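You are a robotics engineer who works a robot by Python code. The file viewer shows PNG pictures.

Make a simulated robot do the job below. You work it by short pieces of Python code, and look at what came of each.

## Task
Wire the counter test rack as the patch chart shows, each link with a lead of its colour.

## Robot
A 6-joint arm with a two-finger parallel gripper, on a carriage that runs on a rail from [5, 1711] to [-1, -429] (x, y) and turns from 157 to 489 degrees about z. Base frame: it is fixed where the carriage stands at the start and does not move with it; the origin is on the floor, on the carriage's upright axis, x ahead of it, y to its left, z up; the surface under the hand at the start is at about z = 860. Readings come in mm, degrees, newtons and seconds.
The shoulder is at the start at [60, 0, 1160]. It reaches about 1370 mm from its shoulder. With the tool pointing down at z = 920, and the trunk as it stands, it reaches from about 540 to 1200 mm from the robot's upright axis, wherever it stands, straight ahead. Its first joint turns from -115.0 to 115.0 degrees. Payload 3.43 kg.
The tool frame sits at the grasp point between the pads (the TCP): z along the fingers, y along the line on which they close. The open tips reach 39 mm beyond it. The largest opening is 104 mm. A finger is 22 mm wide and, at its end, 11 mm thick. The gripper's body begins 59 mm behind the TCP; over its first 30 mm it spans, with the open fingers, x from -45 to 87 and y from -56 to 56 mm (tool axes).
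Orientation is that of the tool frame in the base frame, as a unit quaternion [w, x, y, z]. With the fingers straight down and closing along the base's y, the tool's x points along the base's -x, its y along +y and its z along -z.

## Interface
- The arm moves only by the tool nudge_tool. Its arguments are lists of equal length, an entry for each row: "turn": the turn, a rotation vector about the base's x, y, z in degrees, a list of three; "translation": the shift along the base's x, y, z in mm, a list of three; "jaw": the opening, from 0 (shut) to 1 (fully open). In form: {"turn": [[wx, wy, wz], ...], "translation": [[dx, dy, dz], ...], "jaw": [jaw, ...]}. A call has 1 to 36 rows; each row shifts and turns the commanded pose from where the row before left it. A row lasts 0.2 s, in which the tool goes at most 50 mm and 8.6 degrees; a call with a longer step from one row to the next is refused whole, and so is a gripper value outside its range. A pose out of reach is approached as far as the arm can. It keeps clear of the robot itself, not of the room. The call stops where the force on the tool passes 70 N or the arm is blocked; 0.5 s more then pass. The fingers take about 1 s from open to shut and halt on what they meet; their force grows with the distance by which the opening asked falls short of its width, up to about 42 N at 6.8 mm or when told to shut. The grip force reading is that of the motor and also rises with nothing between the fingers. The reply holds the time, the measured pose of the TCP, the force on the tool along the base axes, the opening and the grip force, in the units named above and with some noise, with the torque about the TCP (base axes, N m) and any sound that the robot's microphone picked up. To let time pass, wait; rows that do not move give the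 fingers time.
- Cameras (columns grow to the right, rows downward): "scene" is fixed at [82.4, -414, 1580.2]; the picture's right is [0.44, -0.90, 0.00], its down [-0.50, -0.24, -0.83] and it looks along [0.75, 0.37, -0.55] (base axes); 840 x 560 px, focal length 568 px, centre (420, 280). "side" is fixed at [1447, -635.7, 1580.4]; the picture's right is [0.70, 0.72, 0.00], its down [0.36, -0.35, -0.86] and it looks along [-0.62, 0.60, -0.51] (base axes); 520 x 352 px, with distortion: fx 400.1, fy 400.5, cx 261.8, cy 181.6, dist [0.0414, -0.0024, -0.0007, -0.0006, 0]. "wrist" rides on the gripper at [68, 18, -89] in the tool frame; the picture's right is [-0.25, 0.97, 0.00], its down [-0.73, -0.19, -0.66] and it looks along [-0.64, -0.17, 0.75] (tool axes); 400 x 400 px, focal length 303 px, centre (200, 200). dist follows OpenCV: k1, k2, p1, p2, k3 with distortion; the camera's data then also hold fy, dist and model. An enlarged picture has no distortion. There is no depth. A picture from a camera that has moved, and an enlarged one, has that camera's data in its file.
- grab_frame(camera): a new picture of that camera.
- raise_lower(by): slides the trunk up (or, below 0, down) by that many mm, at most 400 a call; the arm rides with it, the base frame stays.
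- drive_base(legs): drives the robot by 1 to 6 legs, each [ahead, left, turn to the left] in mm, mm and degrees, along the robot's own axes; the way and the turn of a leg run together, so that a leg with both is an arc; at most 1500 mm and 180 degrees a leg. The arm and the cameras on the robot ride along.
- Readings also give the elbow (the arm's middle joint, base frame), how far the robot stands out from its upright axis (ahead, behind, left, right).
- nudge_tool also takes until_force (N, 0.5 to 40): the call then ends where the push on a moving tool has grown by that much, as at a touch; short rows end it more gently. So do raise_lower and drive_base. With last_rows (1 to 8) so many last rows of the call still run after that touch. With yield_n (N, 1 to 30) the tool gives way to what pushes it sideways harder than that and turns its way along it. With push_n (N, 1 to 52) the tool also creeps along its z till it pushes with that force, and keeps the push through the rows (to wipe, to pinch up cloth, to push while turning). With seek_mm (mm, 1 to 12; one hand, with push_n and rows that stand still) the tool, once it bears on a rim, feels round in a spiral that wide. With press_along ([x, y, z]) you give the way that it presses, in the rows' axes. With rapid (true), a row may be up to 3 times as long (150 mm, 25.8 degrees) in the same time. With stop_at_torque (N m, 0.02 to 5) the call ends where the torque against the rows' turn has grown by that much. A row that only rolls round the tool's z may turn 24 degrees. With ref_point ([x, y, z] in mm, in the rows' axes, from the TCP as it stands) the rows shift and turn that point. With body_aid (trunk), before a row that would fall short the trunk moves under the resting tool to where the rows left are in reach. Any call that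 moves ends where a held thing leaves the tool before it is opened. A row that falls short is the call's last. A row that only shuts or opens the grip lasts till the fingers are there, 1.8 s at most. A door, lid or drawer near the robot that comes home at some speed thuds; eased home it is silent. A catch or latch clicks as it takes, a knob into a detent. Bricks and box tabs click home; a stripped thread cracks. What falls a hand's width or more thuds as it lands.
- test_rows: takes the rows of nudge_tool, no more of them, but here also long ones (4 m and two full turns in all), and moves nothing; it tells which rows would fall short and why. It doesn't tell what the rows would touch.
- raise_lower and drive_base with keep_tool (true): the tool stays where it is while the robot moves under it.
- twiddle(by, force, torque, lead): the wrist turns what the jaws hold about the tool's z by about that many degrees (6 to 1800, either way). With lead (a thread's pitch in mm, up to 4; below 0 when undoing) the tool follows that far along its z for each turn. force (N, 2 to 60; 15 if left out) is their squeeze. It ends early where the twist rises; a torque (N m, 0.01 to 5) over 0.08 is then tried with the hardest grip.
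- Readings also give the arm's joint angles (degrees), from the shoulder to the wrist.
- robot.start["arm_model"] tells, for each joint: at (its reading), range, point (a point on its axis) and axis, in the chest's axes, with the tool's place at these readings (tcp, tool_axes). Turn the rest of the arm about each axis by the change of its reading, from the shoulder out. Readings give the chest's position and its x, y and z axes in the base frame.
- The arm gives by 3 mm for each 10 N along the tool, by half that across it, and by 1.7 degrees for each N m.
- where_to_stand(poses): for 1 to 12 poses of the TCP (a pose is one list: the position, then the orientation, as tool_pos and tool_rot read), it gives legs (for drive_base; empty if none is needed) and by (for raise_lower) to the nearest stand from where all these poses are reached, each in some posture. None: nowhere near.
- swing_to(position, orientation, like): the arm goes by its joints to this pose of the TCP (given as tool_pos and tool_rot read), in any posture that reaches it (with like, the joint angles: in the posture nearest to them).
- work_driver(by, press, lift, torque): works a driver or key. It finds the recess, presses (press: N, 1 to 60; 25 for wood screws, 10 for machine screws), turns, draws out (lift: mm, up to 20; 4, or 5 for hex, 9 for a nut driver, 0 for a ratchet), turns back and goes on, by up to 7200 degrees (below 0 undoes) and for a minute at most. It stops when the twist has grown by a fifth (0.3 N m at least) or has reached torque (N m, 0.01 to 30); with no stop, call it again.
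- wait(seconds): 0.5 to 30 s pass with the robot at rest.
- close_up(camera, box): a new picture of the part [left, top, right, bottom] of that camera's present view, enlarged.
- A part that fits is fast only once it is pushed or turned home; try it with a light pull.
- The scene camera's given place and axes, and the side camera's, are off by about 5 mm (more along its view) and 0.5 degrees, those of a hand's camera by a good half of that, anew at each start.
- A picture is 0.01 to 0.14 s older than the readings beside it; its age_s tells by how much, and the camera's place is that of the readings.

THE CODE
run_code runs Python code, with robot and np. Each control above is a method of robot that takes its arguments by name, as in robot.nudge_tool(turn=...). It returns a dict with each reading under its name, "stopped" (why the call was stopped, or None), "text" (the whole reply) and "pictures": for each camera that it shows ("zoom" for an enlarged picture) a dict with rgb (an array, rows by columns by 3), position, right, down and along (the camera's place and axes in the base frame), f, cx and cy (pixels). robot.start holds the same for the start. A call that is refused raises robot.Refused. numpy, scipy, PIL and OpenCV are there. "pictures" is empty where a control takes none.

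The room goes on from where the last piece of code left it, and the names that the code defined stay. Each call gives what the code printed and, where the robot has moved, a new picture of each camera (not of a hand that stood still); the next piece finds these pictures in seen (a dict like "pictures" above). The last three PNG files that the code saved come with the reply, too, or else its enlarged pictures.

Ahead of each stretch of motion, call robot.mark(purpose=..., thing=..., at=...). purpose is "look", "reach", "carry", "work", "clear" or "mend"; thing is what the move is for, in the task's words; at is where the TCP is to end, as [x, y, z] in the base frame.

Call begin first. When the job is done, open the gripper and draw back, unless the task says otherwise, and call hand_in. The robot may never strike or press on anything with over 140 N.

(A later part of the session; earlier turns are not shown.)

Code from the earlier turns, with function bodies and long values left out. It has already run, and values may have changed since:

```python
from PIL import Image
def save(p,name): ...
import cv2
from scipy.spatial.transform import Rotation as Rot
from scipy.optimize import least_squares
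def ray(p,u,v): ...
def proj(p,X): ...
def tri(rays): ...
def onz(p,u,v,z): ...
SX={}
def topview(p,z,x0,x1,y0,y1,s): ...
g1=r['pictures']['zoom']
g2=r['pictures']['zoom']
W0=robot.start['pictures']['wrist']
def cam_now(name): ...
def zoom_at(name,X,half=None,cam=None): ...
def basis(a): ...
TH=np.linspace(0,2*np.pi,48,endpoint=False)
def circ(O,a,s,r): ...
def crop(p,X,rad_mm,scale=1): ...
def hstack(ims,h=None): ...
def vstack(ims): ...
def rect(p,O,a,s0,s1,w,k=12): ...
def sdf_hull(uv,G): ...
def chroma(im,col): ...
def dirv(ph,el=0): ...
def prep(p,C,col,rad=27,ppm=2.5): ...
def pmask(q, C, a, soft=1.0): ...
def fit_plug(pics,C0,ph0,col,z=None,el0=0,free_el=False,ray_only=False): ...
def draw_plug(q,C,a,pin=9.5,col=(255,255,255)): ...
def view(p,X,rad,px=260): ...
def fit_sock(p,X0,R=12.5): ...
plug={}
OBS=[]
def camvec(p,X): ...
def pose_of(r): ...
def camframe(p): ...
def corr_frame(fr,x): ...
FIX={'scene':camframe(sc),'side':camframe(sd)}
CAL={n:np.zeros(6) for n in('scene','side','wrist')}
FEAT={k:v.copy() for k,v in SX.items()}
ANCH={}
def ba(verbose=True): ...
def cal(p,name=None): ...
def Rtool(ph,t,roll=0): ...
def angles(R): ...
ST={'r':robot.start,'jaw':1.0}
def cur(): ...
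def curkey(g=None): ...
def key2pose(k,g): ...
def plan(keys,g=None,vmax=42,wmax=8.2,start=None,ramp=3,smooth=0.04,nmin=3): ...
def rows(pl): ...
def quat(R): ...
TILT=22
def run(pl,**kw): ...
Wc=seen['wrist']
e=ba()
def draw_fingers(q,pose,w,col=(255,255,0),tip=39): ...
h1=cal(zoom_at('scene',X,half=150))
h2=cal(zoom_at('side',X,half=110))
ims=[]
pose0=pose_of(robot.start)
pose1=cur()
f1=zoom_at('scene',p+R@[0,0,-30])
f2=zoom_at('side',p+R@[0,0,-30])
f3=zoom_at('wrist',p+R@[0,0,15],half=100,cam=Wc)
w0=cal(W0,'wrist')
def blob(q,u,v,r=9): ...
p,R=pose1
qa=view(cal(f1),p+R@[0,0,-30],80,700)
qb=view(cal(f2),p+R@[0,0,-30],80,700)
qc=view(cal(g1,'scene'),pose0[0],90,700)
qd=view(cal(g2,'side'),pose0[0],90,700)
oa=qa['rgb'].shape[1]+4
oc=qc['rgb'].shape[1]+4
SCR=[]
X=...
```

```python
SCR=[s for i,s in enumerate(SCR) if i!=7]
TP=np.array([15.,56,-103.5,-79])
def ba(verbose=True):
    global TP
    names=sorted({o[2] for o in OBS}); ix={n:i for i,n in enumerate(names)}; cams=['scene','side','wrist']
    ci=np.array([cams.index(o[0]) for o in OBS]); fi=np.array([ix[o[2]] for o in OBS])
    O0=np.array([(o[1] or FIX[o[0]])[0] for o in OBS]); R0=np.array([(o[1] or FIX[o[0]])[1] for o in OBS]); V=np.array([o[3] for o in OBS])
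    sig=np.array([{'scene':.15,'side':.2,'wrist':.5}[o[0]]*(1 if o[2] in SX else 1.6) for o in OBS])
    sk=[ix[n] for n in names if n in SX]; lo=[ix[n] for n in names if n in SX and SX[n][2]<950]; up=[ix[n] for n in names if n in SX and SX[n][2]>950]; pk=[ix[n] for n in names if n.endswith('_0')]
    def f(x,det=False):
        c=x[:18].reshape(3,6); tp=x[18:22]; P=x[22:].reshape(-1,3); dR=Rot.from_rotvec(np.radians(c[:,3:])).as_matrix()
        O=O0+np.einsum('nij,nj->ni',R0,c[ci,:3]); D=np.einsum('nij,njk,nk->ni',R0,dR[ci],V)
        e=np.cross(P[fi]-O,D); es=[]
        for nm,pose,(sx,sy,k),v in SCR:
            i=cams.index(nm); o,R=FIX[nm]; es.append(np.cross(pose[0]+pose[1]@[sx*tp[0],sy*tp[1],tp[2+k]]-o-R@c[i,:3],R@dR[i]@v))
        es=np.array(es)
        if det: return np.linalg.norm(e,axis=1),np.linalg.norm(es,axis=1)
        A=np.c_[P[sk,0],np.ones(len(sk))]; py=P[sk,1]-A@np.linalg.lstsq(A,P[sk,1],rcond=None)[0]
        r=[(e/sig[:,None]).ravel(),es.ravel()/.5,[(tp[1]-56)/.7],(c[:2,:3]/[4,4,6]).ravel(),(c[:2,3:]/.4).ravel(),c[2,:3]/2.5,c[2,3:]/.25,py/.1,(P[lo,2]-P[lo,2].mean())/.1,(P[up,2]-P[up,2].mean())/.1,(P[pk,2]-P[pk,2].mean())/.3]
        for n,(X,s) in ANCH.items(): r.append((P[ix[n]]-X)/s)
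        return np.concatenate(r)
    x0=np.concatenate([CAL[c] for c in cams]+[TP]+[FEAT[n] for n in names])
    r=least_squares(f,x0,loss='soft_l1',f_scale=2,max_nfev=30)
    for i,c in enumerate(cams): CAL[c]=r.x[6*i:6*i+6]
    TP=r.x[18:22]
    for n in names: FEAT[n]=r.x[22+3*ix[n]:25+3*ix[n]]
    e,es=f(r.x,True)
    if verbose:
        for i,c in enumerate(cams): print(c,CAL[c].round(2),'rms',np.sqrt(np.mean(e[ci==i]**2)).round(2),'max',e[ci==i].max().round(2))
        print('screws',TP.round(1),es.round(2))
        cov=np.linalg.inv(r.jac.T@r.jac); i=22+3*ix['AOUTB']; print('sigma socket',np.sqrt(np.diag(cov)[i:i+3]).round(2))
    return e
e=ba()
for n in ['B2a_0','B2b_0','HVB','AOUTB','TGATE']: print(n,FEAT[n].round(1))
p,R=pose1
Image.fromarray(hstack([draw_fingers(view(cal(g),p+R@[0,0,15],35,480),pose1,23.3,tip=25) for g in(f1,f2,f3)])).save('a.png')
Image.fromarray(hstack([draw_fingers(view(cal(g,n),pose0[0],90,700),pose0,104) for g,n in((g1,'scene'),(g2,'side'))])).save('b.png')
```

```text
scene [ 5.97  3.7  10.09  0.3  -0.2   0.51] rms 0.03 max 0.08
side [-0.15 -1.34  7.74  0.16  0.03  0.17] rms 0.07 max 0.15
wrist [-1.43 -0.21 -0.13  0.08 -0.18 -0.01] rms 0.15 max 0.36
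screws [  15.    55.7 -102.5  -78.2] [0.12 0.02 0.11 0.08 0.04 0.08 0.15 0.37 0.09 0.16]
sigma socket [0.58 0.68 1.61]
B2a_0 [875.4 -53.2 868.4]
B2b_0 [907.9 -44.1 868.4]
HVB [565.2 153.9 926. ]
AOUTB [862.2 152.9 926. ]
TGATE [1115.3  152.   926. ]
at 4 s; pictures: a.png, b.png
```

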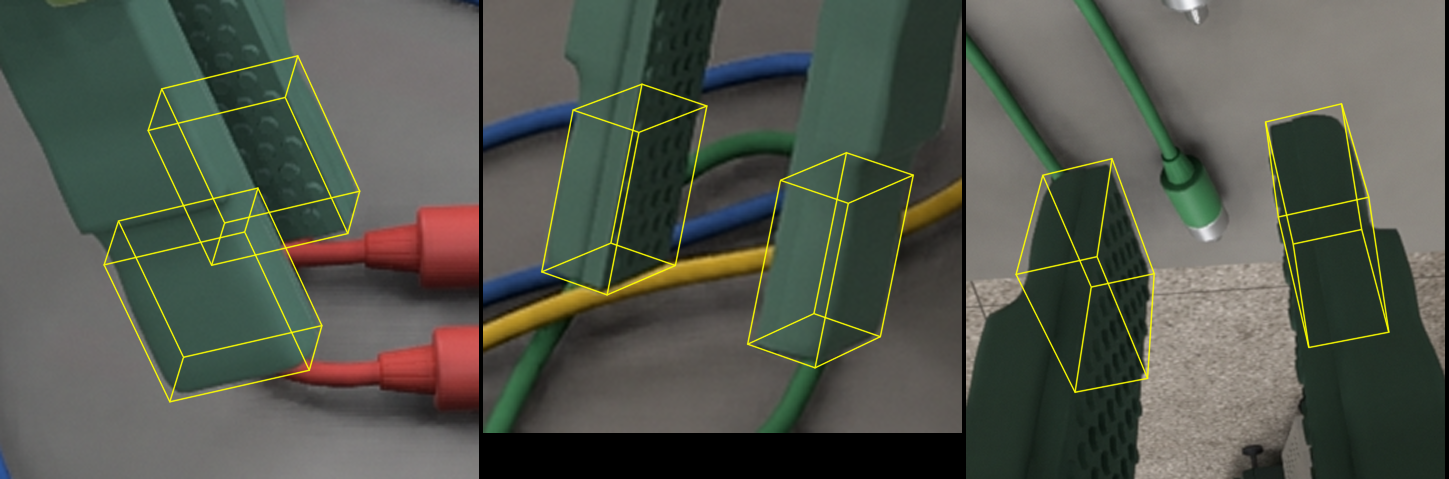

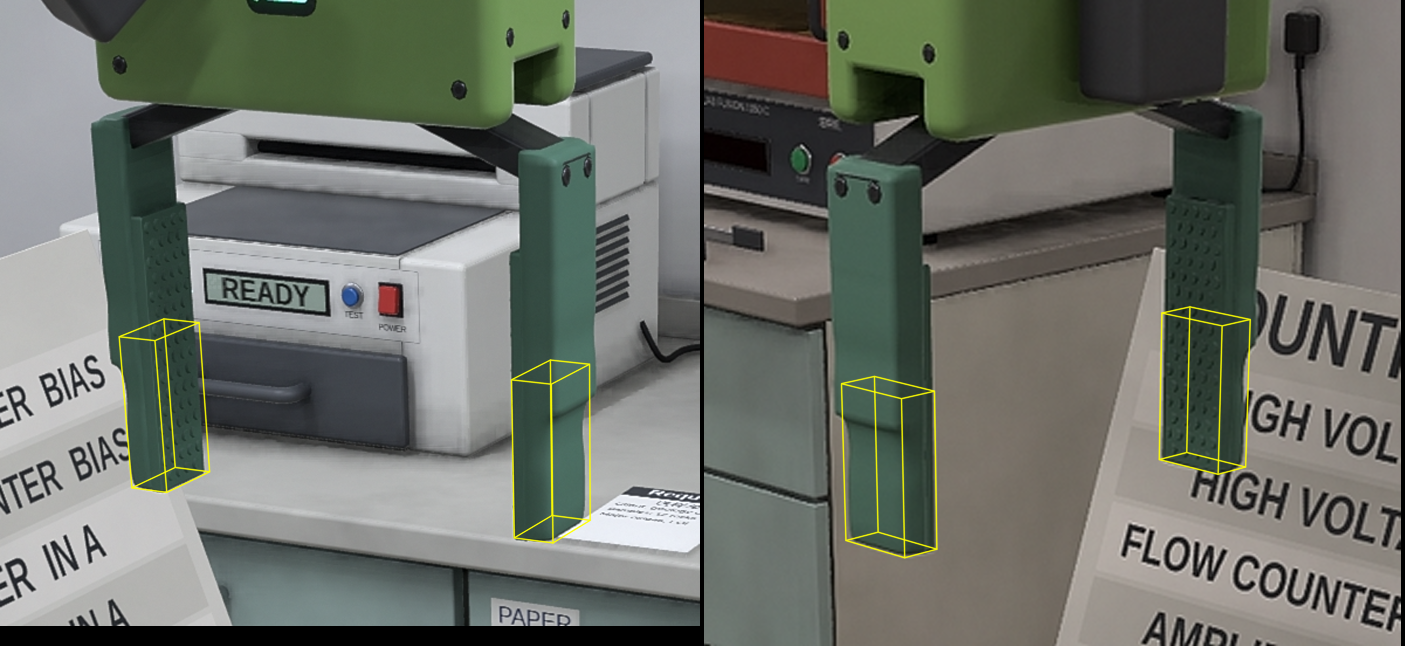

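```python
GZ=np.array([0,0,20.5])
def setjaw(R,j,frm=0):
    R['jaw']=[R['jaw'][0] if False else (ST['jaw'] if i<frm else j) for i in range(len(R['jaw']))]; return R
def line(d,n,jaw=None,turn=(0,0,0)):
    return dict(turn=[(np.array(turn,float)/n).tolist()]*n,translation=[(np.array(d,float)/n).tolist()]*n,jaw=[ST['jaw'] if jaw is None else jaw]*n)
def cat(*Rs): return {k:sum((R[k] for R in Rs),[]) for k in('turn','translation','jaw')}
C=FEAT['B2a_0']; ph=-74.4; G=C+dirv(ph)*1
robot.mark(purpose='reach',thing='blue lead, first plug',at=key2pose(np.r_[G,ph,TILT,0,0],GZ)[0].tolist())
r=run(setjaw(rows(plan([np.r_[G+[0,0,30],ph,TILT,0,0],np.r_[G+[0,0,9],ph,TILT,0,0]],vmax=25)),20/104))
k=curkey(); print('err',(G-k[:3]).round(2))
p,R=cur(); f4=zoom_at('wrist',p+R@[0,0,15],half=100); f5=zoom_at('scene',G); f6=zoom_at('side',G)
ims=[]
for g in(f5,f6,f4):
    q=view(cal(g),G+[0,0,5],35,480); draw_fingers(q,cur(),r['grip_width'],tip=24); ims.append(draw_plug(q,C,dirv(ph)))
Image.fromarray(hstack(ims)).save('a.png')
```

```text
rows 6 stop None key [876.49, -55.16, 876.08, -74.48, 21.92, 0.14, 0.19] F [0.8, -0.6, 0.5] M [-0.03, 0.0, 0.0] w 20.3 gf 0.1 J [-2.2, 55.5, 0.0, 104.9, -57.9, 25.3, 130.9]
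err [-0.87  0.97 -7.64]
at 5 s; pictures: scene, wrist, side, a.png
```

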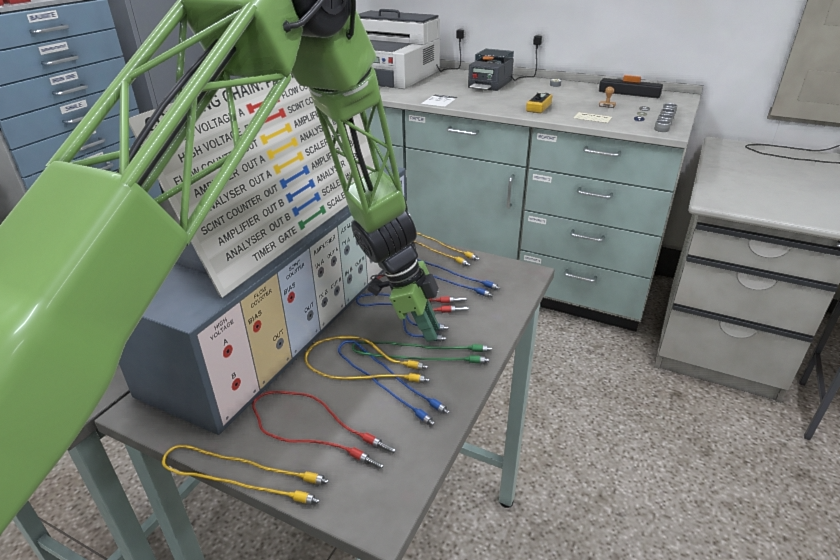

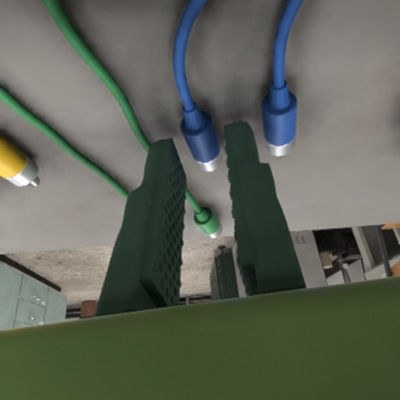

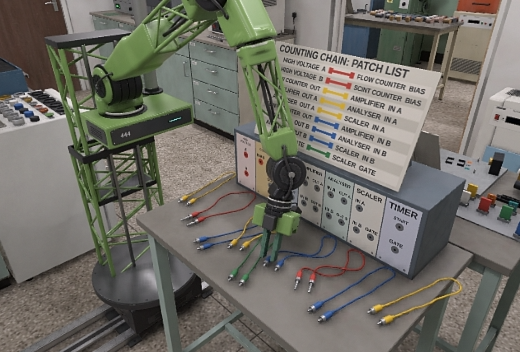

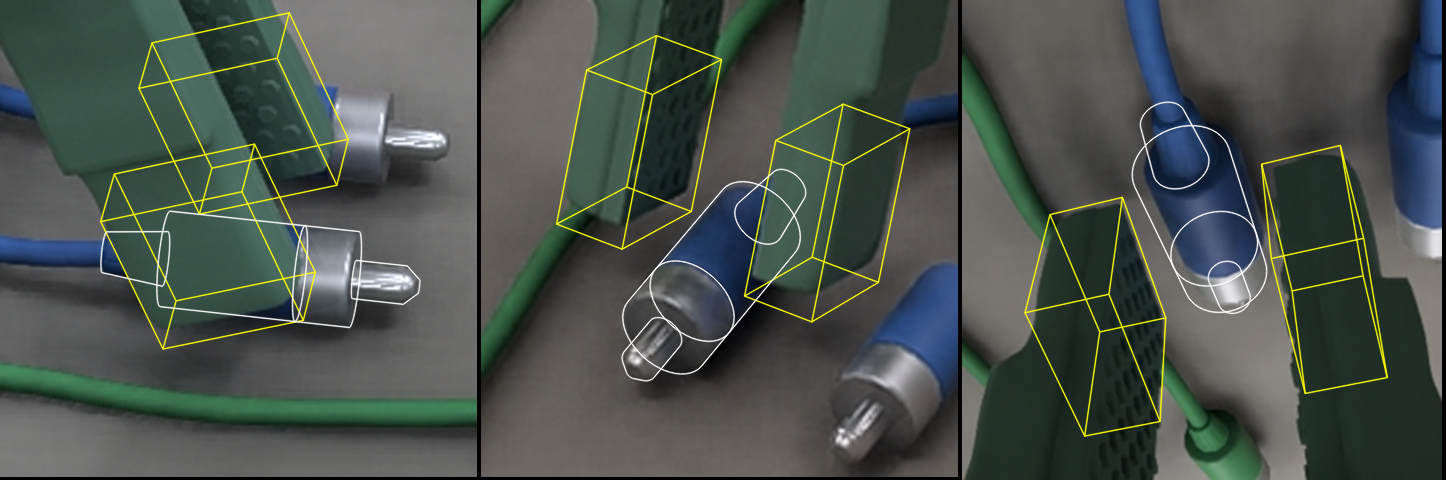

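```python
print(ST['r']['tool_pos'],ST['r']['time'])
for i in range(3):
    g=robot.grab_frame(camera='wrist'); print({k:v for k,v in g.items() if k not in('pictures','text')}); w=g['pictures']['wrist']; print(w['position'],w['age_s'])
print(f4['position'],f3['position'],Wc['position'])
for pose,f in((pose1,f3),(pose1,Wc),(cur(),f4),(pose0,W0)):
    print((pose[1].T@(f['position']-pose[0])).round(2), (pose[1].T@f['along']).round(4))
```

```text
[874.4, -47.8, 895.1] 5.3
{'stopped': None, 'taken': ''}
[866.   51.5 953.9] 0.033
{'stopped': None, 'taken': ''}
[866.   51.5 953.9] 0.033
{'stopped': None, 'taken': ''}
[866.   51.5 953.9] 0.033
[866.   51.5 953.9] [ 863.6   60.2 1025.8] [ 863.6   60.2 1025.8]
[ 67.41  17.62 -87.22] [-0.6354 -0.1659  0.7542]
[ 67.41  17.62 -87.22] [-0.6354 -0.1659  0.7542]
[ 68.92  18.62 -91.06] [-0.6348 -0.1646  0.7549]
[ 68.5   17.32 -89.23] [-0.6354 -0.1638  0.7546]
at 5 s; pictures: none, as the robot has not moved
```

```python
az=np.radians(14.6); elv=np.arccos(0.7546)
al=np.array([-np.sin(elv)*np.cos(az),-np.sin(elv)*np.sin(az),np.cos(elv)]); rt=np.array([-np.sin(az),np.cos(az),0]); MR=np.stack([rt,np.cross(al,rt),al],1); MP=np.array([68,17.7,-89.])
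def pose_cam(p):
    o,Rc=camframe(p); Rc=Rot.from_matrix(Rc).as_matrix(); R=Rc@MR.T; return o-R@MP,R
pose0c,pose1c,pose2c=pose_cam(W0),pose_cam(f3),pose_cam(f4)
for a,b in((pose0,pose0c),(pose1,pose1c),(cur(),pose2c)): print((b[0]-a[0]).round(2),np.degrees(Rot.from_matrix(b[1]@a[1].T).as_rotvec()).round(2))
SCR=[(nm,pose0c if pose[0][2]>1300 else pose1c,k,v) for nm,pose,k,v in SCR]
def add_screws(pose,cams=('scene','side'),show=None,add=True):
    ims=[]
    for nm in cams:
        o=FIX[nm][0]; ol=pose[1].T@(o-pose[0]); sy=np.sign(ol[1]); X=pose[0]+pose[1]@[0,sy*56,-90]
        if abs(ol[1])/np.linalg.norm(ol)<.35: continue
        q=view(cal(zoom_at(nm,X)),X,40,400)
        for sx in(-1,1):
            for k in(0,1):
                P=pose[0]+pose[1]@[sx*TP[0],sy*TP[1],TP[2+k]]; u0,v0=proj(q,P); u,v=blob(q,u0,v0,16); o,d=ray(q,u,v); e=np.cross(np.cross(d,o-P),d)
                print(nm,sx,k,e.round(2))
                if add and np.linalg.norm(e)<4: SCR.append((nm,pose,(sx,sy,k),camvec(q,o+d)))
                cv2.circle(q['rgb'],(int(u),int(v)),14,(255,0,0),1)
        ims.append(q['rgb'])
    return ims
e=ba()
ims=add_screws(pose2c)
for k in ['B2a','B2b']:
    C=FEAT[k+'_0']; p=zoom_at('wrist',C,half=85); pc=cal(p)
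    C2,ph2,_,e=fit_plug([pc],C,plug[k][1] if False else -74.4,k[0],ray_only=True); print(k,(C2-C).round(2),ph2,e)
    OBS.append(('wrist',camframe(p),k+'_0',camvec(pc,C2))); ims.append(draw_plug(view(pc,C,25,400),C2,dirv(ph2)))
e=ba(); print(e[-5:])
for n in ['B2a_0','B2b_0','HVB','AOUTB','TGATE']: print(n,FEAT[n].round(1))
Image.fromarray(hstack(ims)).save('a.png')
ims=[]
for g in(f5,f6,f4):
    q=view(cal(g),G+[0,0,5],35,480); draw_fingers(q,pose2c,20.3,tip=24); ims.append(draw_plug(q,FEAT['B2a_0'],dirv(-74.4)))
Image.fromarray(hstack(ims)).save('b.png')
```

```text
[-0.45 -0.18  0.24] [ 0.14 -0.04 -0.02]
[ 0.21 -1.23 -1.37] [-0.03 -0.06 -0.06]
[0.54 1.84 1.54] [ 0.03 -0.07  0.01]
scene [ 6.38  3.9   6.04  0.29 -0.19  0.51] rms 0.03 max 0.08
side [-0.82 -1.42  3.77  0.16  0.03  0.17] rms 0.06 max 0.14
wrist [-1.26  0.29 -0.75  0.08 -0.24 -0.04] rms 0.09 max 0.12
screws [  15.    55.9 -104.2  -79.8] [0.07 0.03 0.01 0.03 0.07 0.06 0.1  0.21 0.01 0.05]
sigma socket [0.58 0.67 1.6 ]
scene -1 0 [-0.4  -1.   -1.16]
scene -1 1 [-0.45 -1.06 -1.21]
scene 1 0 [-0.39 -0.99 -1.17]
scene 1 1 [-0.46 -1.04 -1.22]
side -1 0 [-1.21 -1.51 -0.54]
side -1 1 [ 0.19 -1.34 -1.53]
side 1 0 [ 2.29  0.94 -1.  ]
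side 1 1 [-1.16 -1.51 -0.58]
B2a [ 1.32  0.68 -0.67] -74.28575597748295 0.12317793355568413
B2b [ 1.67  1.11 -0.4 ] -74.06876210830075 0.11484210882665832
scene [ 6.37  3.75  8.32  0.32 -0.21  0.53] rms 0.03 max 0.07
side [-0.77 -0.96  5.76  0.2   0.05  0.14] rms 0.07 max 0.14
wrist [-1.96  0.82 -0.44  0.12 -0.15  0.06] rms 0.48 max 1.1
screws [  15.1   55.8 -104.1  -79.3] [0.58 0.56 0.93 0.93 0.45 0.5  0.84 0.13 0.22 0.12 0.91 0.61 0.93 0.62 1.5  0.99 2.8  1.44]
sigma socket [0.54 0.63 1.54]
[0.73437374 0.80419432 0.45973426 0.89899818 1.10454693]
B2a_0 [875.5 -53.4 868.5]
B2b_0 [908.1 -44.3 868.5]
HVB [564.9 154.  926.4]
AOUTB [862.2 153.  926.4]
TGATE [1115.7  152.1  926.4]
at 5 s; pictures: a.png, b.png
```

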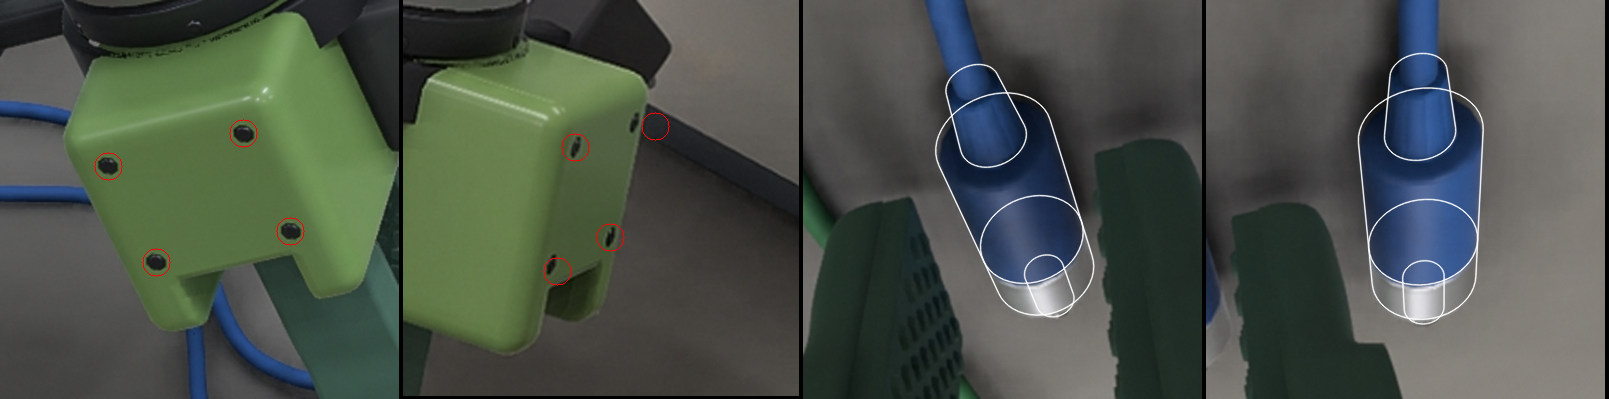

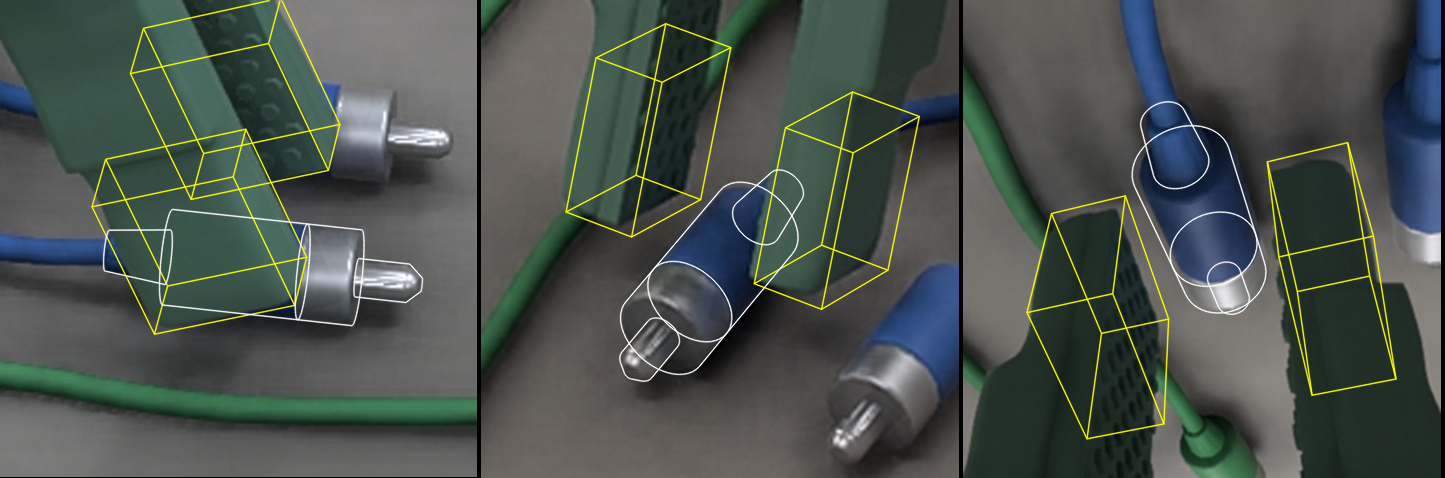

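```python
POSES={}
def mean_pose(*ps): return np.mean([p[0] for p in ps],0),Rot.from_matrix(np.array([p[1] for p in ps])).mean().as_matrix()
POSES[0]=mean_pose(pose0,pose0c); POSES[1]=mean_pose(pose1,pose1c); POSES[2]=mean_pose(cur(),pose2c)
def pid(z): return 0 if z>1300 else (1 if z>940 else 2)
OBS=[(nm,None if fr is None else (0 if fr[0][2]>1300 else 1 if fr[0][2]>1000 else 2),k,v) for nm,fr,k,v in OBS]
SCR=[(nm,pid(pose[0][2]),k,v) for nm,pose,k,v in SCR]
SCR=[s for s in SCR if not(s[0]=='side' and s[1]==2 and s[2] in((1,1,0),(-1,1,1)))]
PX={}
def est_pose(i): 
    x=PX.get(i,np.zeros(6)); return POSES[i][0]+x[:3],Rot.from_rotvec(np.radians(x[3:])).as_matrix()@POSES[i][1]
def ba(verbose=True):
    global TP
    names=sorted({o[2] for o in OBS}); ix={n:i for i,n in enumerate(names)}; cams=['scene','side','wrist']; ids=sorted(POSES); ii={n:i for i,n in enumerate(ids)}; npz=len(ids)
    ci=np.array([cams.index(o[0]) for o in OBS]); fi=np.array([ix[o[2]] for o in OBS]); fr=np.array([ci[j] if o[1] is None else 2+ii[o[1]] for j,o in enumerate(OBS)]); V=np.array([o[3] for o in OBS])
    sig=np.array([{'scene':.12,'side':.18,'wrist':.2}[o[0]]*(1 if o[2] in SX else 1.6) for o in OBS])
    sk=[ix[n] for n in names if n in SX]; lo=[ix[n] for n in names if n in SX and SX[n][2]<950]; up=[ix[n] for n in names if n in SX and SX[n][2]>950]; pk=[ix[n] for n in names if n.endswith('_0')]
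    P0=np.array([POSES[i][0] for i in ids]); RR0=np.array([POSES[i][1] for i in ids])
    sc_=np.array([cams.index(s[0]) for s in SCR]); sp=np.array([ii[s[1]] for s in SCR]); sK=np.array([s[2] for s in SCR]); sV=np.array([s[3] for s in SCR])
    def f(x,det=False):
        c=x[:18].reshape(3,6); tp=x[18:22]; px=x[22:22+6*npz].reshape(-1,6); P=x[22+6*npz:].reshape(-1,3); dR=Rot.from_rotvec(np.radians(c[:,3:])).as_matrix()
        Tp=P0+px[:,:3]; TR=Rot.from_rotvec(np.radians(px[:,3:])).as_matrix()@RR0
        Oc=np.vstack([FIX[n][0]+FIX[n][1]@c[i,:3] for i,n in enumerate(cams[:2])]+[Tp+TR@(MP+MR@c[2,:3])]); Rc=np.concatenate([[FIX[n][1]@dR[i] for i,n in enumerate(cams[:2])],TR@MR@dR[2]])
        e=np.cross(P[fi]-Oc[fr],np.einsum('nij,nj->ni',Rc[fr],V))
        L=np.stack([sK[:,0]*tp[0],sK[:,1]*tp[1],tp[2+sK[:,2].astype(int)]],1)
        es=np.cross(Tp[sp]+np.einsum('nij,nj->ni',TR[sp],L)-Oc[sc_],np.einsum('nij,nj->ni',Rc[sc_],sV))
        if det: return np.linalg.norm(e,axis=1),np.linalg.norm(es,axis=1)
        A=np.c_[P[sk,0],np.ones(len(sk))]; py=P[sk,1]-A@np.linalg.lstsq(A,P[sk,1],rcond=None)[0]
        r=[(e/sig[:,None]).ravel(),es.ravel()/.15,[(tp[1]-56)/.5],(px[:,:3]/.6).ravel(),(px[:,3:]/.06).ravel(),(c[:2,:3]/[4,4,6]).ravel(),(c[:2,3:]/.4).ravel(),c[2,:3]/2.,c[2,3:]/.25,py/.1,(P[lo,2]-P[lo,2].mean())/.1,(P[up,2]-P[up,2].mean())/.1,(P[pk,2]-P[pk,2].mean())/.3]
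        for n,(X,s) in ANCH.items(): r.append((P[ix[n]]-X)/s)
        return np.concatenate(r)
    x0=np.concatenate([CAL[c] for c in cams]+[TP]+[PX.get(i,np.zeros(6)) for i in ids]+[FEAT[n] for n in names])
    r=least_squares(f,x0,loss='soft_l1',f_scale=2,max_nfev=30)
    for i,c in enumerate(cams): CAL[c]=r.x[6*i:6*i+6]
    TP=r.x[18:22]
    for i in ids: PX[i]=r.x[22+6*ii[i]:28+6*ii[i]]
    for n in names: FEAT[n]=r.x[22+6*npz+3*ix[n]:25+6*npz+3*ix[n]]
    e,es=f(r.x,True)
    if verbose:
        for i,c in enumerate(cams): print(c,CAL[c].round(2),'rms',np.sqrt(np.mean(e[ci==i]**2)).round(2),'max',e[ci==i].max().round(2))
        print('screws',TP.round(1),es.round(2)[-10:]); print({i:PX[i].round(2).tolist() for i in ids[-4:]})
        cov=np.linalg.inv(r.jac.T@r.jac); i=22+6*npz+3*ix['AOUTB']; print('sigma socket',np.sqrt(np.diag(cov)[i:i+3]).round(2))
    return e
def calw(p,pose):
    q=dict(p); o,R=corr_frame((pose[0]+pose[1]@MP,pose[1]@MR),CAL['wrist']); q['position']=o; q['right'],q['down'],q['along']=R.T; q['name']='wrist'; return q
e=ba()
for n in ['B2a_0','B2b_0','HVB','AOUTB','TGATE']: print(n,FEAT[n].round(1))
P2=est_pose(2); print('G now',(P2[0]+P2[1]@GZ).round(2),angles(P2[1]))
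ims=[]
for g in(cal(f5),cal(f6),calw(f4,P2)):
    q=view(g,G+[0,0,5],35,480); draw_fingers(q,P2,20.3,tip=23); ims.append(draw_plug(q,FEAT['B2a_0'],dirv(-74.4)))
P1=est_pose(1); ims2=[draw_fingers(view(g,P1[0]+P1[1]@GZ,35,480),P1,23.3,tip=24) for g in(cal(f1),cal(f2),calw(f3,P1))]
Image.fromarray(vstack([hstack(ims),hstack(ims2)])).save('b.png')
```

```text
scene [ 6.32  3.91  6.7   0.3  -0.19  0.5 ] rms 0.03 max 0.06
side [-0.19 -1.15  3.72  0.16  0.03  0.17] rms 0.07 max 0.14
wrist [-1.4   0.39 -0.46  0.09 -0.18  0.03] rms 0.06 max 0.13
screws [  15.    55.9 -103.7  -79.2] [0.02 0.02 0.02 0.02 0.   0.02 0.01 0.02 0.03 0.05]
{0: [0.01, 0.24, 0.3, -0.01, 0.0, -0.0], 1: [0.5, -0.06, -0.58, 0.02, 0.01, -0.01], 2: [-0.54, -0.1, 0.34, -0.0, -0.01, 0.0]}
sigma socket [0.55 0.67 1.49]
B2a_0 [875.8 -53.7 867.5]
B2b_0 [908.6 -44.5 867.5]
HVB [564.5 154.2 925.3]
AOUTB [862.5 153.2 925.3]
TGATE [1116.6  152.3  925.3]
G now [876.24 -54.34 877.2 ] (np.float64(-74.47594277230958), np.float64(21.922090258483227), np.float64(0.19497540317193743))
at 5 s; pictures: b.png
```

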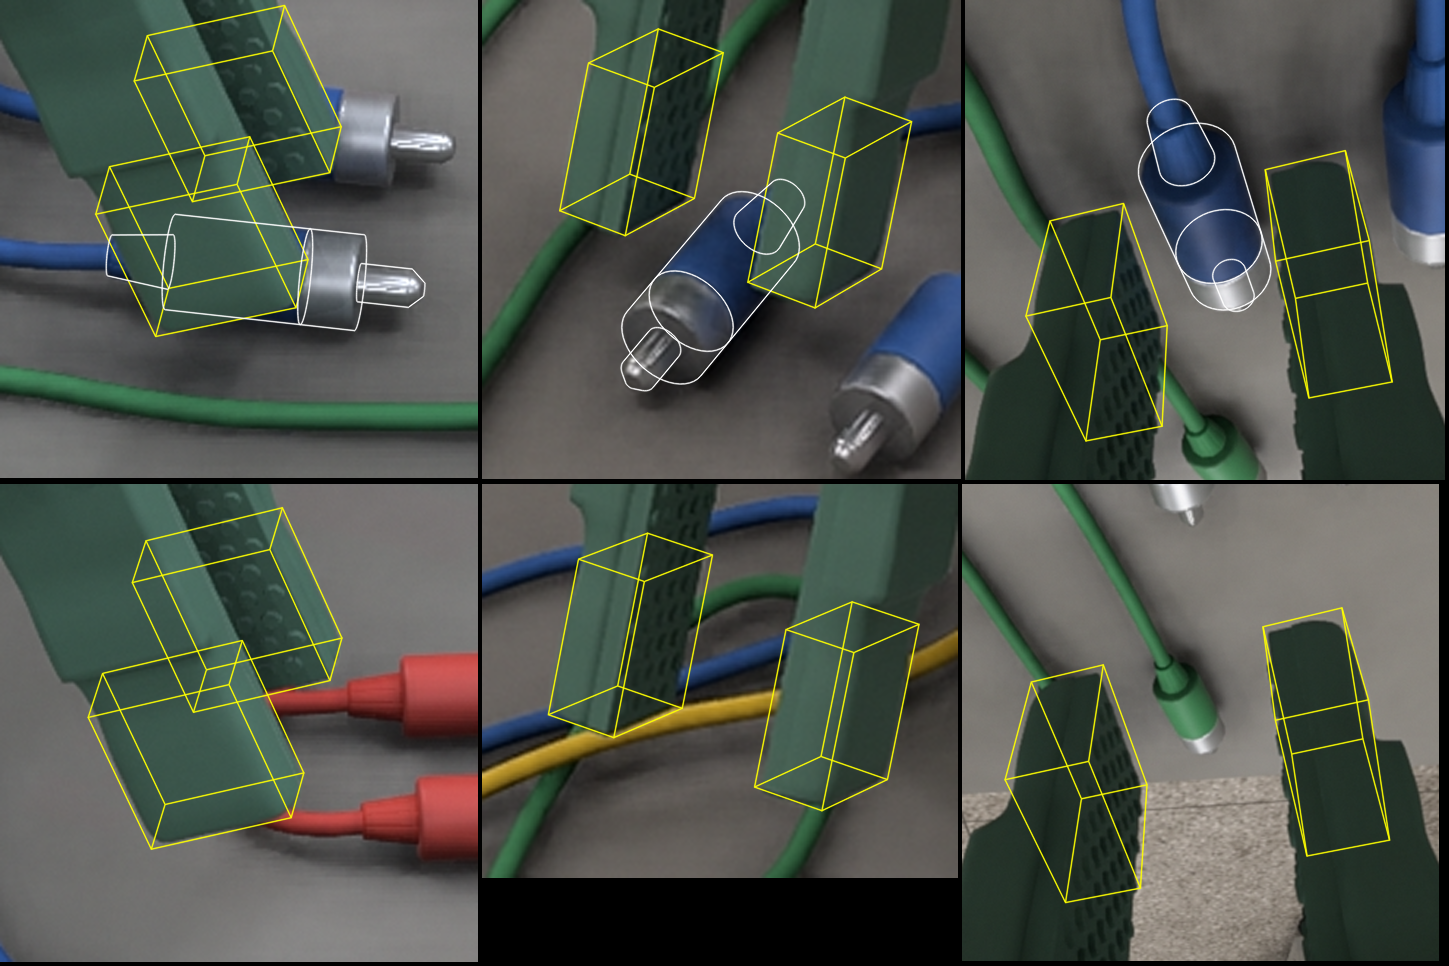

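```python
ST['pose']=est_pose(2)
def cur(): return ST['pose']
LOG=[]
def run(pl,**kw):
    R=rows(pl) if isinstance(pl,tuple) else pl
    r=robot.nudge_tool(**R,**kw); ST['r']=r; ST['jaw']=R['jaw'][-1]
    p,Rm=ST['pose']; p=p+np.sum(R['translation'],0)
    for w in R['turn']: Rm=Rot.from_rotvec(np.radians(w)).as_matrix()@Rm
    m=pose_of(r); ST['pose']=(p,Rm); d=m[0]-p; dr=np.degrees(Rot.from_matrix(m[1]@Rm.T).as_rotvec())
    if r['stopped'] or np.linalg.norm(d)>5: ST['pose']=m
    LOG.append((p,m[0]))
    print('rows',len(R['jaw']),'t',r['time'],'stop',r['stopped'],'key',curkey().round(1).tolist(),'read-cmd',d.round(1),dr.round(2),'F',r['wrist_force'],'M',r['moment'],'w',r['grip_width'],'gf',r['grip_force'],'J',r['joint angles'])
    for l in r['text'].split('\n'):
        if any(s in l for s in('sound','heard','mean','short','click')): print('  ',l)
    return r
def rws(T,J): return dict(turn=[[0,0,0]]*len(T),translation=[list(map(float,t)) for t in T],jaw=[float(j) for j in J])
r=run(rws([[-.17,-.3,-5],[0,0,-3.2],[0,0,-1.4],[0,0,-1.3],[0,0,-1],[0,0,0],[0,0,0]],[20/104]*3+[16.5/104]*3+[0]))
print(r['text'])
GZ=np.array([0,0,18.])
C=FEAT['B2a_0']; P=cur()
f4=zoom_at('wrist',P[0]+P[1]@[0,0,15],half=100); f5=zoom_at('scene',C); f6=zoom_at('side',C)
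ims=[]
for g in(cal(f5),cal(f6),calw(f4,P)):
    q=view(g,C+[0,0,5],35,480); draw_fingers(q,P,14,tip=20); ims.append(draw_plug(q,C,dirv(-74.4)))
Image.fromarray(hstack(ims)).save('a.png')
```

```text
rows 7 t 7.1 stop None key [876.1, -54.6, 865.3, -74.5, 21.9, 0.2, 0.0] read-cmd [ 0.2 -0.8  0.8] [-0.19  0.19 -0.04] F [0.0, 0.1, 3.8] M [-0.04, -0.05, 0.03] w 14.0 gf 41.9 J [-2.2, 56.4, 0.0, 104.5, -58.5, 25.4, 131.6]
   mean force: [0.13, -0.2, 4.43]
time: 7.1
tool_pos: [874.2, -48.1, 885.1]
tool_rot: [0.152, 0.594, 0.781, -0.116]
wrist_force: [0.0, 0.1, 3.8]
mean force: [0.13, -0.2, 4.43]
moment: [-0.04, -0.05, 0.03]
grip_width: 14.0
grip_force: 41.9
joint angles: [-2.2, 56.4, 0.0, 104.5, -58.5, 25.4, 131.6]
elbow: [658.2, 22.7, 1504.2]
joints allow a turn about the tool's z of: [40.0, -300.0]
trunk travel left (down, up): [-775.0, 215.0]
robot x, y, heading: [-0.3, -4.4, 0.0]
stands out: [929.0, 247.0, 1942.0, 659.0]
chest position: [-1.1, 0.3, 1158.2]
chest axes: [[1.0, 0.0, 0.0001], [0.0, 1.0, 0.0], [-0.0001, 0.0, 1.0]]
at 7 s; pictures: scene, wrist, side, a.png
```

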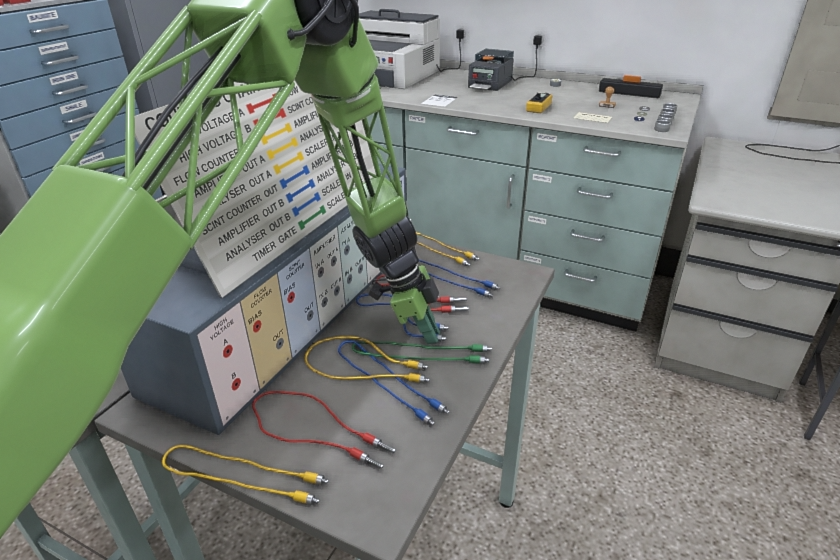

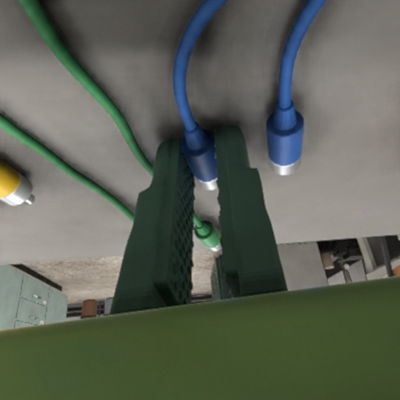

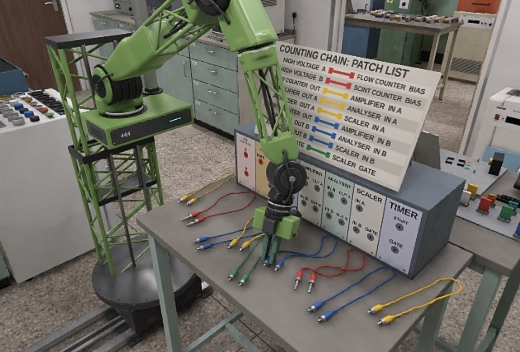

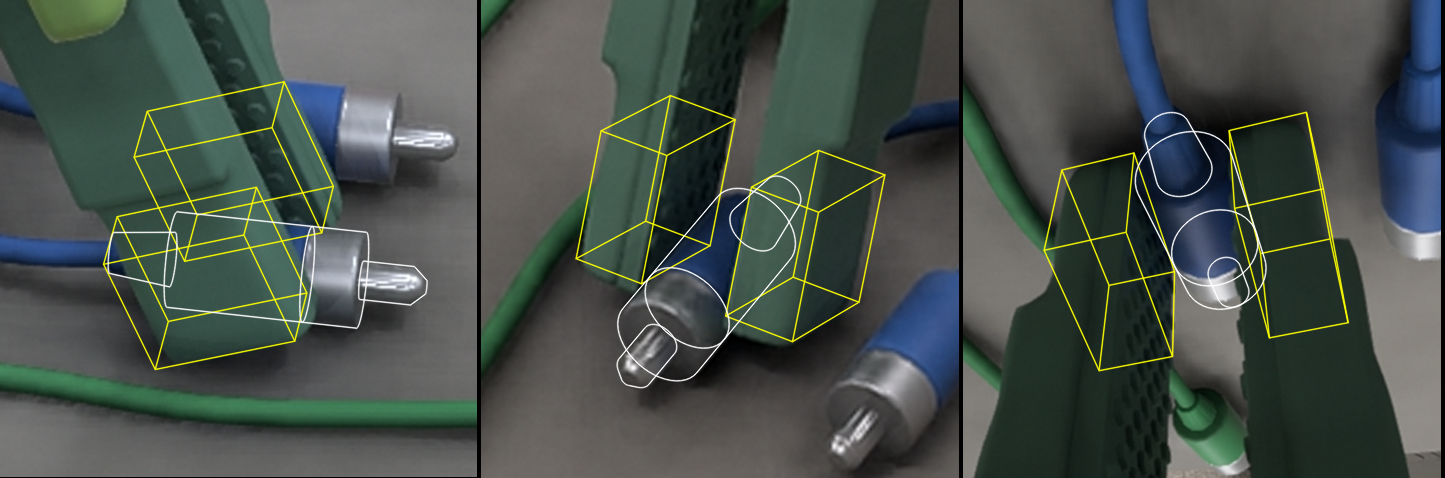

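```python
AM=robot.start['arm_model']; JI=[0,1,3,4,5,6]
JP=np.array(AM['point'])[JI]; JA=np.array(AM['axis'])[JI]; JA/=np.linalg.norm(JA,axis=1)[:,None]; J0=np.array(AM['at'])[JI]; JR=np.array(AM['range'])[JI]
T0=(np.array(AM['tcp']),np.array(AM['tool_axes']).T)
def fk(q,chest):
    R=np.eye(3); t=np.zeros(3); pts=[]; ax=[]
    for P,A,d in zip(JP,JA,np.radians(q-J0)):
        pts.append(R@P+t+chest); ax.append(R@A); Q=Rot.from_rotvec(A*d).as_matrix(); t=t+R@(P-Q@P); R=R@Q
    return R@T0[0]+t+chest,R@T0[1],np.array(pts),np.array(ax)
def ik(p,R,q,chest):
    q=np.array(q,float)
    for _ in range(60):
        p1,R1,pts,ax=fk(q,chest); e=np.r_[p-p1,200*Rot.from_matrix(R@R1.T).as_rotvec()]
        if np.abs(e).max()<.02: break
        J=np.vstack([np.cross(ax,p1-pts).T,200*ax.T]); dq=np.degrees(np.linalg.solve(J.T@J+4*np.eye(6),J.T@e)); q+=dq*min(1,15/np.abs(dq).max())
    return q,np.abs(e).max()
def Rkey(ph,lx,ly): return Rot.from_rotvec(np.radians([ly,-lx,0])).as_matrix()@Rtool(ph,0)
def angles(R):
    z=R[:,2]; t=np.degrees(np.arccos(-z[2])); l=z[:2]/max(np.linalg.norm(z[:2]),1e-9)*t
    R0=Rot.from_rotvec(np.radians([l[1],-l[0],0])).as_matrix().T@R; return np.degrees(np.arctan2(-R0[1,0],-R0[0,0])),l[0],l[1]
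def key2pose(k,g): R=Rkey(*k[3:6]); return k[:3]-R@g,R
def K(P,ph,t=None,jaw=None): t=TILT if t is None else t; return np.r_[P,ph,t*dirv(ph)[:2],ST['jaw'] if jaw is None else jaw]
def boxpts(x,y,z): return [[a,b,c] for a in x for b in y for c in z]
HAND=np.array(boxpts((-23,23),(-56,0,56),(-59,-112))+boxpts((-45,),(-16,16),(-62,-100))+boxpts((55,87),(0,36),(-85,-125))+boxpts((-13,13),(-26,26),(-2,-59))+boxpts((-11,11),(-19,19),(20,))+[[37*np.cos(a),37*np.sin(a),z] for a in TH[::4] for z in(-115,-170)],float)
def sd_obst(P):
    def box(P,lo,hi):
        d=np.maximum(np.array(lo)-P,P-np.array(hi)); return np.linalg.norm(np.maximum(d,0),axis=1)+np.minimum(d.max(1),0)
    a=np.radians(19.3); Q=P-[0,168,1076]; Q=np.stack([Q[:,0],Q[:,1]*np.cos(a)-Q[:,2]*np.sin(a),Q[:,1]*np.sin(a)+Q[:,2]*np.cos(a)],1)
    return np.minimum(box(P,[508,153,850],[1174,400,1070]),box(Q,[586,0,0],[1092,60,285]))
def check(pl,q=None,chest=None,verbose=True):
    D,g=pl; q=np.array(ST['r']['joint angles'])[JI] if q is None else q; chest=np.array(ST['r']['chest position']) if chest is None else chest
    Q=[];cl=[];er=0
    for k in D:
        p,R=key2pose(k,g); q,e=ik(p,R,q,chest); er=max(er,e); Q.append(q.copy()); _,_,pts,ax=fk(q,chest)
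        w=pts[4]; _,e1,e2=basis(ax[4]); W=[w+s*ax[4]+44*(np.cos(a)*e1+np.sin(a)*e2) for s in(-54,54) for a in TH[::4]]+[w+64*ax[4],w-64*ax[4]]
        F=np.array([w+(pts[3]-w)*s for s in(.3,.6,1.)]); 
        cl.append((sd_obst(p+HAND@R.T).min(),sd_obst(np.array(W)).min(),sd_obst(F).min()-60))
    Q=np.array(Q); cl=np.array(cl); mg=np.minimum(Q-JR[:,0],JR[:,1]-Q).min(0)
    if verbose: print('n',len(D)-1,'ikerr',round(er,2),'margin',mg.round(0),'maxstep',np.abs(np.diff(Q,axis=0)).max(0).round(1),'min|J5|',np.abs(Q[:,4]).min().round(1),'clear',cl.min(0).round(0),'at',cl.argmin(0),'end',Q[-1].round(0))
    return Q,cl
def carry_keys(Sx,pin,gap=7,lift=62,bias=-3):
    k0=curkey(); E=FEAT[Sx]-dirv(PHN)*(gap+pin+18) if isinstance(Sx,str) else Sx
    kE=K(E,PHN); zc=max(k0[2]+lift,E[2]+4)
    def mix(s,so,z,b=0):
        k=k0+(kE-k0)*so; k[0]=k0[0]+(kE[0]-k0[0])*min(1,s*1.15); k[1]=k0[1]+(kE[1]-k0[1])*s; k[2]=z; k[4]+=b; return k
    return [mix(0,.01,k0[2]+14),mix(.05,.15,k0[2]+.7*lift,bias*.4),mix(.33,.5,zc,bias),mix(.72,.85,(zc+E[2])/2,bias*.4),K(E-dirv(PHN)*10,PHN),kE]
PHN=89.8
pl=plan(carry_keys('AOUTB',9.5)); Q,cl=check(pl); print(np.c_[pl[0][:,:6],Q,cl].round(0))
print(robot.test_rows(**rows(pl))['text'])
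```

```text
n 24 ikerr 0.01 margin [110.  69.  42. 105.  83.  40.] maxstep [ 0.8  1.   0.3  6.2  0.8 14. ] min|J5| 24.1 clear [ 23.  59. 101.] at [24  0  0] end [  -2.   52.  104.   46.   31. -129.]
[[ 876.  -54.  868.  -75.    6.  -21.   -2.   56.  105.  -59.   25.  132.   68.   59.  101.]
 [ 876.  -54.  879.  -73.    6.  -21.   -2.   55.  105.  -57.   25.  129.   68.   60.  108.]
 [ 876.  -53.  892.  -69.    6.  -20.   -2.   54.  105.  -53.   25.  120.   70.   67.  116.]
 [ 876.  -51.  902.  -62.    5.  -18.   -1.   53.  105.  -48.   25.  108.   71.   75.  124.]
 [ 875.  -47.  908.  -54.    4.  -16.   -1.   53.  104.  -42.   24.   94.   73.   81.  131.]
 [ 875.  -43.  913.  -47.    4.  -14.   -1.   52.  104.  -36.   24.   80.   77.   88.  137.]
 [ 874.  -39.  917.  -39.    3.  -12.   -1.   52.  104.  -30.   24.   67.   82.   94.  142.]
 [ 874.  -33.  921.  -31.    2.  -10.   -0.   52.  103.  -24.   24.   53.   88.   99.  146.]
 [ 873.  -26.  924.  -23.    2.   -8.   -0.   52.  103.  -18.   25.   40.   94.  103.  148.]
 [ 873.  -19.  926.  -15.    1.   -6.   -0.   51.  103.  -13.   25.   27.  100.  106.  151.]
 [ 872.  -12.  928.   -7.    1.   -3.   -0.   51.  103.   -8.   26.   15.   98.  108.  152.]
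 [ 871.   -4.  929.    0.    0.   -1.   -0.   51.  103.   -3.   26.    3.   98.  109.  153.]
 [ 871.    4.  930.    8.    0.    1.   -0.   51.  103.    1.   26.  -10.   91.  109.  154.]
 [ 870.   12.  930.   16.   -0.    3.   -0.   51.  103.    6.   26.  -22.   85.  109.  154.]
 [ 869.   20.  929.   24.   -0.    5.   -0.   51.  103.   11.   26.  -34.   79.  109.  154.]
 [ 868.   29.  929.   32.   -0.    7.   -0.   51.  103.   15.   27.  -46.   74.  107.  153.]
 [ 867.   38.  929.   40.   -0.    9.   -0.   51.  103.   20.   27.  -57.   70.  106.  152.]
 [ 867.   48.  928.   48.   -0.   11.   -0.   51.  103.   24.   28.  -69.   66.  104.  150.]
 [ 866.   58.  928.   55.   -0.   13.   -0.   52.  103.   28.   28.  -80.   63.  102.  148.]
 [ 865.   68.  928.   63.   -0.   15.   -1.   52.  103.   32.   29.  -92.   60.   99.  145.]
 [ 864.   77.  927.   71.   -0.   17.   -1.   52.  103.   36.   30. -103.   54.   98.  144.]
 [ 863.   83.  926.   79.   -0.   19.   -0.   52.  104.   40.   31. -115.   51.   99.  144.]
 [ 863.   92.  926.   86.    0.   21.   -1.   52.  104.   43.   31. -124.   47.   97.  141.]
 [ 862.  107.  925.   90.    0.   22.   -1.   52.  104.   46.   32. -129.   34.   88.  131.]
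 [ 862.  119.  925.   90.    0.   22.   -2.   52.  104.   46.   31. -129.   23.   78.  120.]]
every row is in reach
at 7 s; pictures: scene, wrist, side
```

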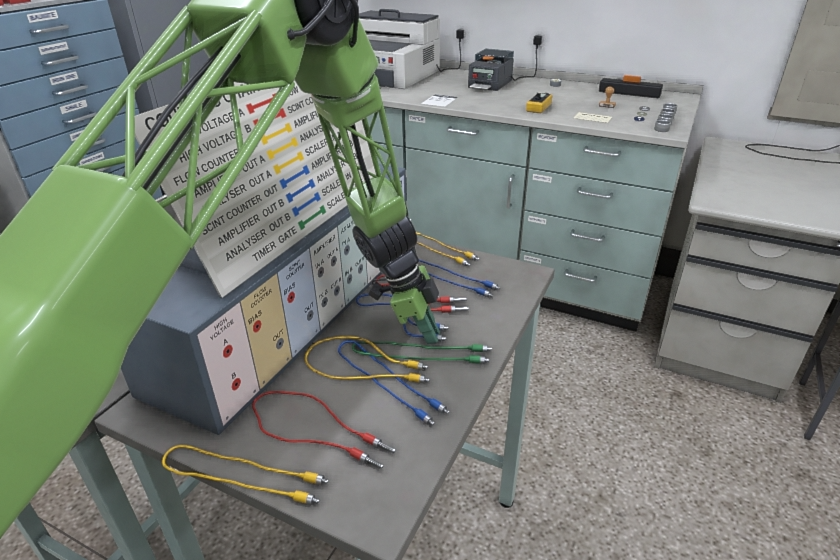

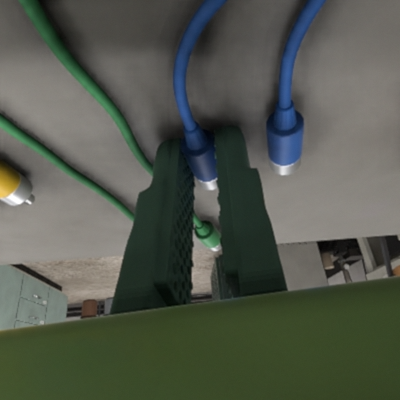

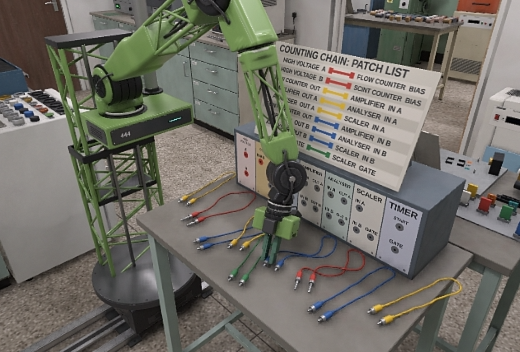

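```python
def tcp_of(k): return key2pose(k,GZ)[0].round(1).tolist()
robot.mark(purpose='carry',thing='blue lead, plug to AMPLIFIER OUT B',at=tcp_of(K(FEAT['AOUTB']-dirv(PHN)*18,PHN)))
r=run(pl)
P=cur(); G=P[0]+P[1]@GZ; X=G+P[1]@[-8,0,3]
f4=zoom_at('wrist',X,half=70); f5=zoom_at('scene',X); f6=zoom_at('side',X)
ims=[]
for g in(cal(f5),cal(f6),calw(f4,P)):
    q=view(g,G+[0,12,0],35,480); ims.append(q['rgb'].copy())
ims2=[]
for g in(cal(f5),cal(f6),calw(f4,P)):
    q=view(g,G+[0,12,0],35,480); draw_fingers(q,P,14,tip=20); ims2.append(draw_plug(q,G,dirv(PHN)))
Image.fromarray(vstack([hstack(ims),hstack(ims2)])).save('a.png')
```

```text
rows 24 t 12.4 stop None key [862.4, 118.7, 925.3, 89.8, 0.1, 22.0, 0.0] read-cmd [-0.2 -1.   1.7] [ 0.1  -0.37 -0.04] F [-1.3, 0.5, -0.4] M [-0.03, 0.02, 0.0] w 14.0 gf 42.3 J [-2.2, 52.5, 0.0, 104.0, 47.2, 30.9, -130.1]
at 12 s; pictures: scene, wrist, side, a.png
```

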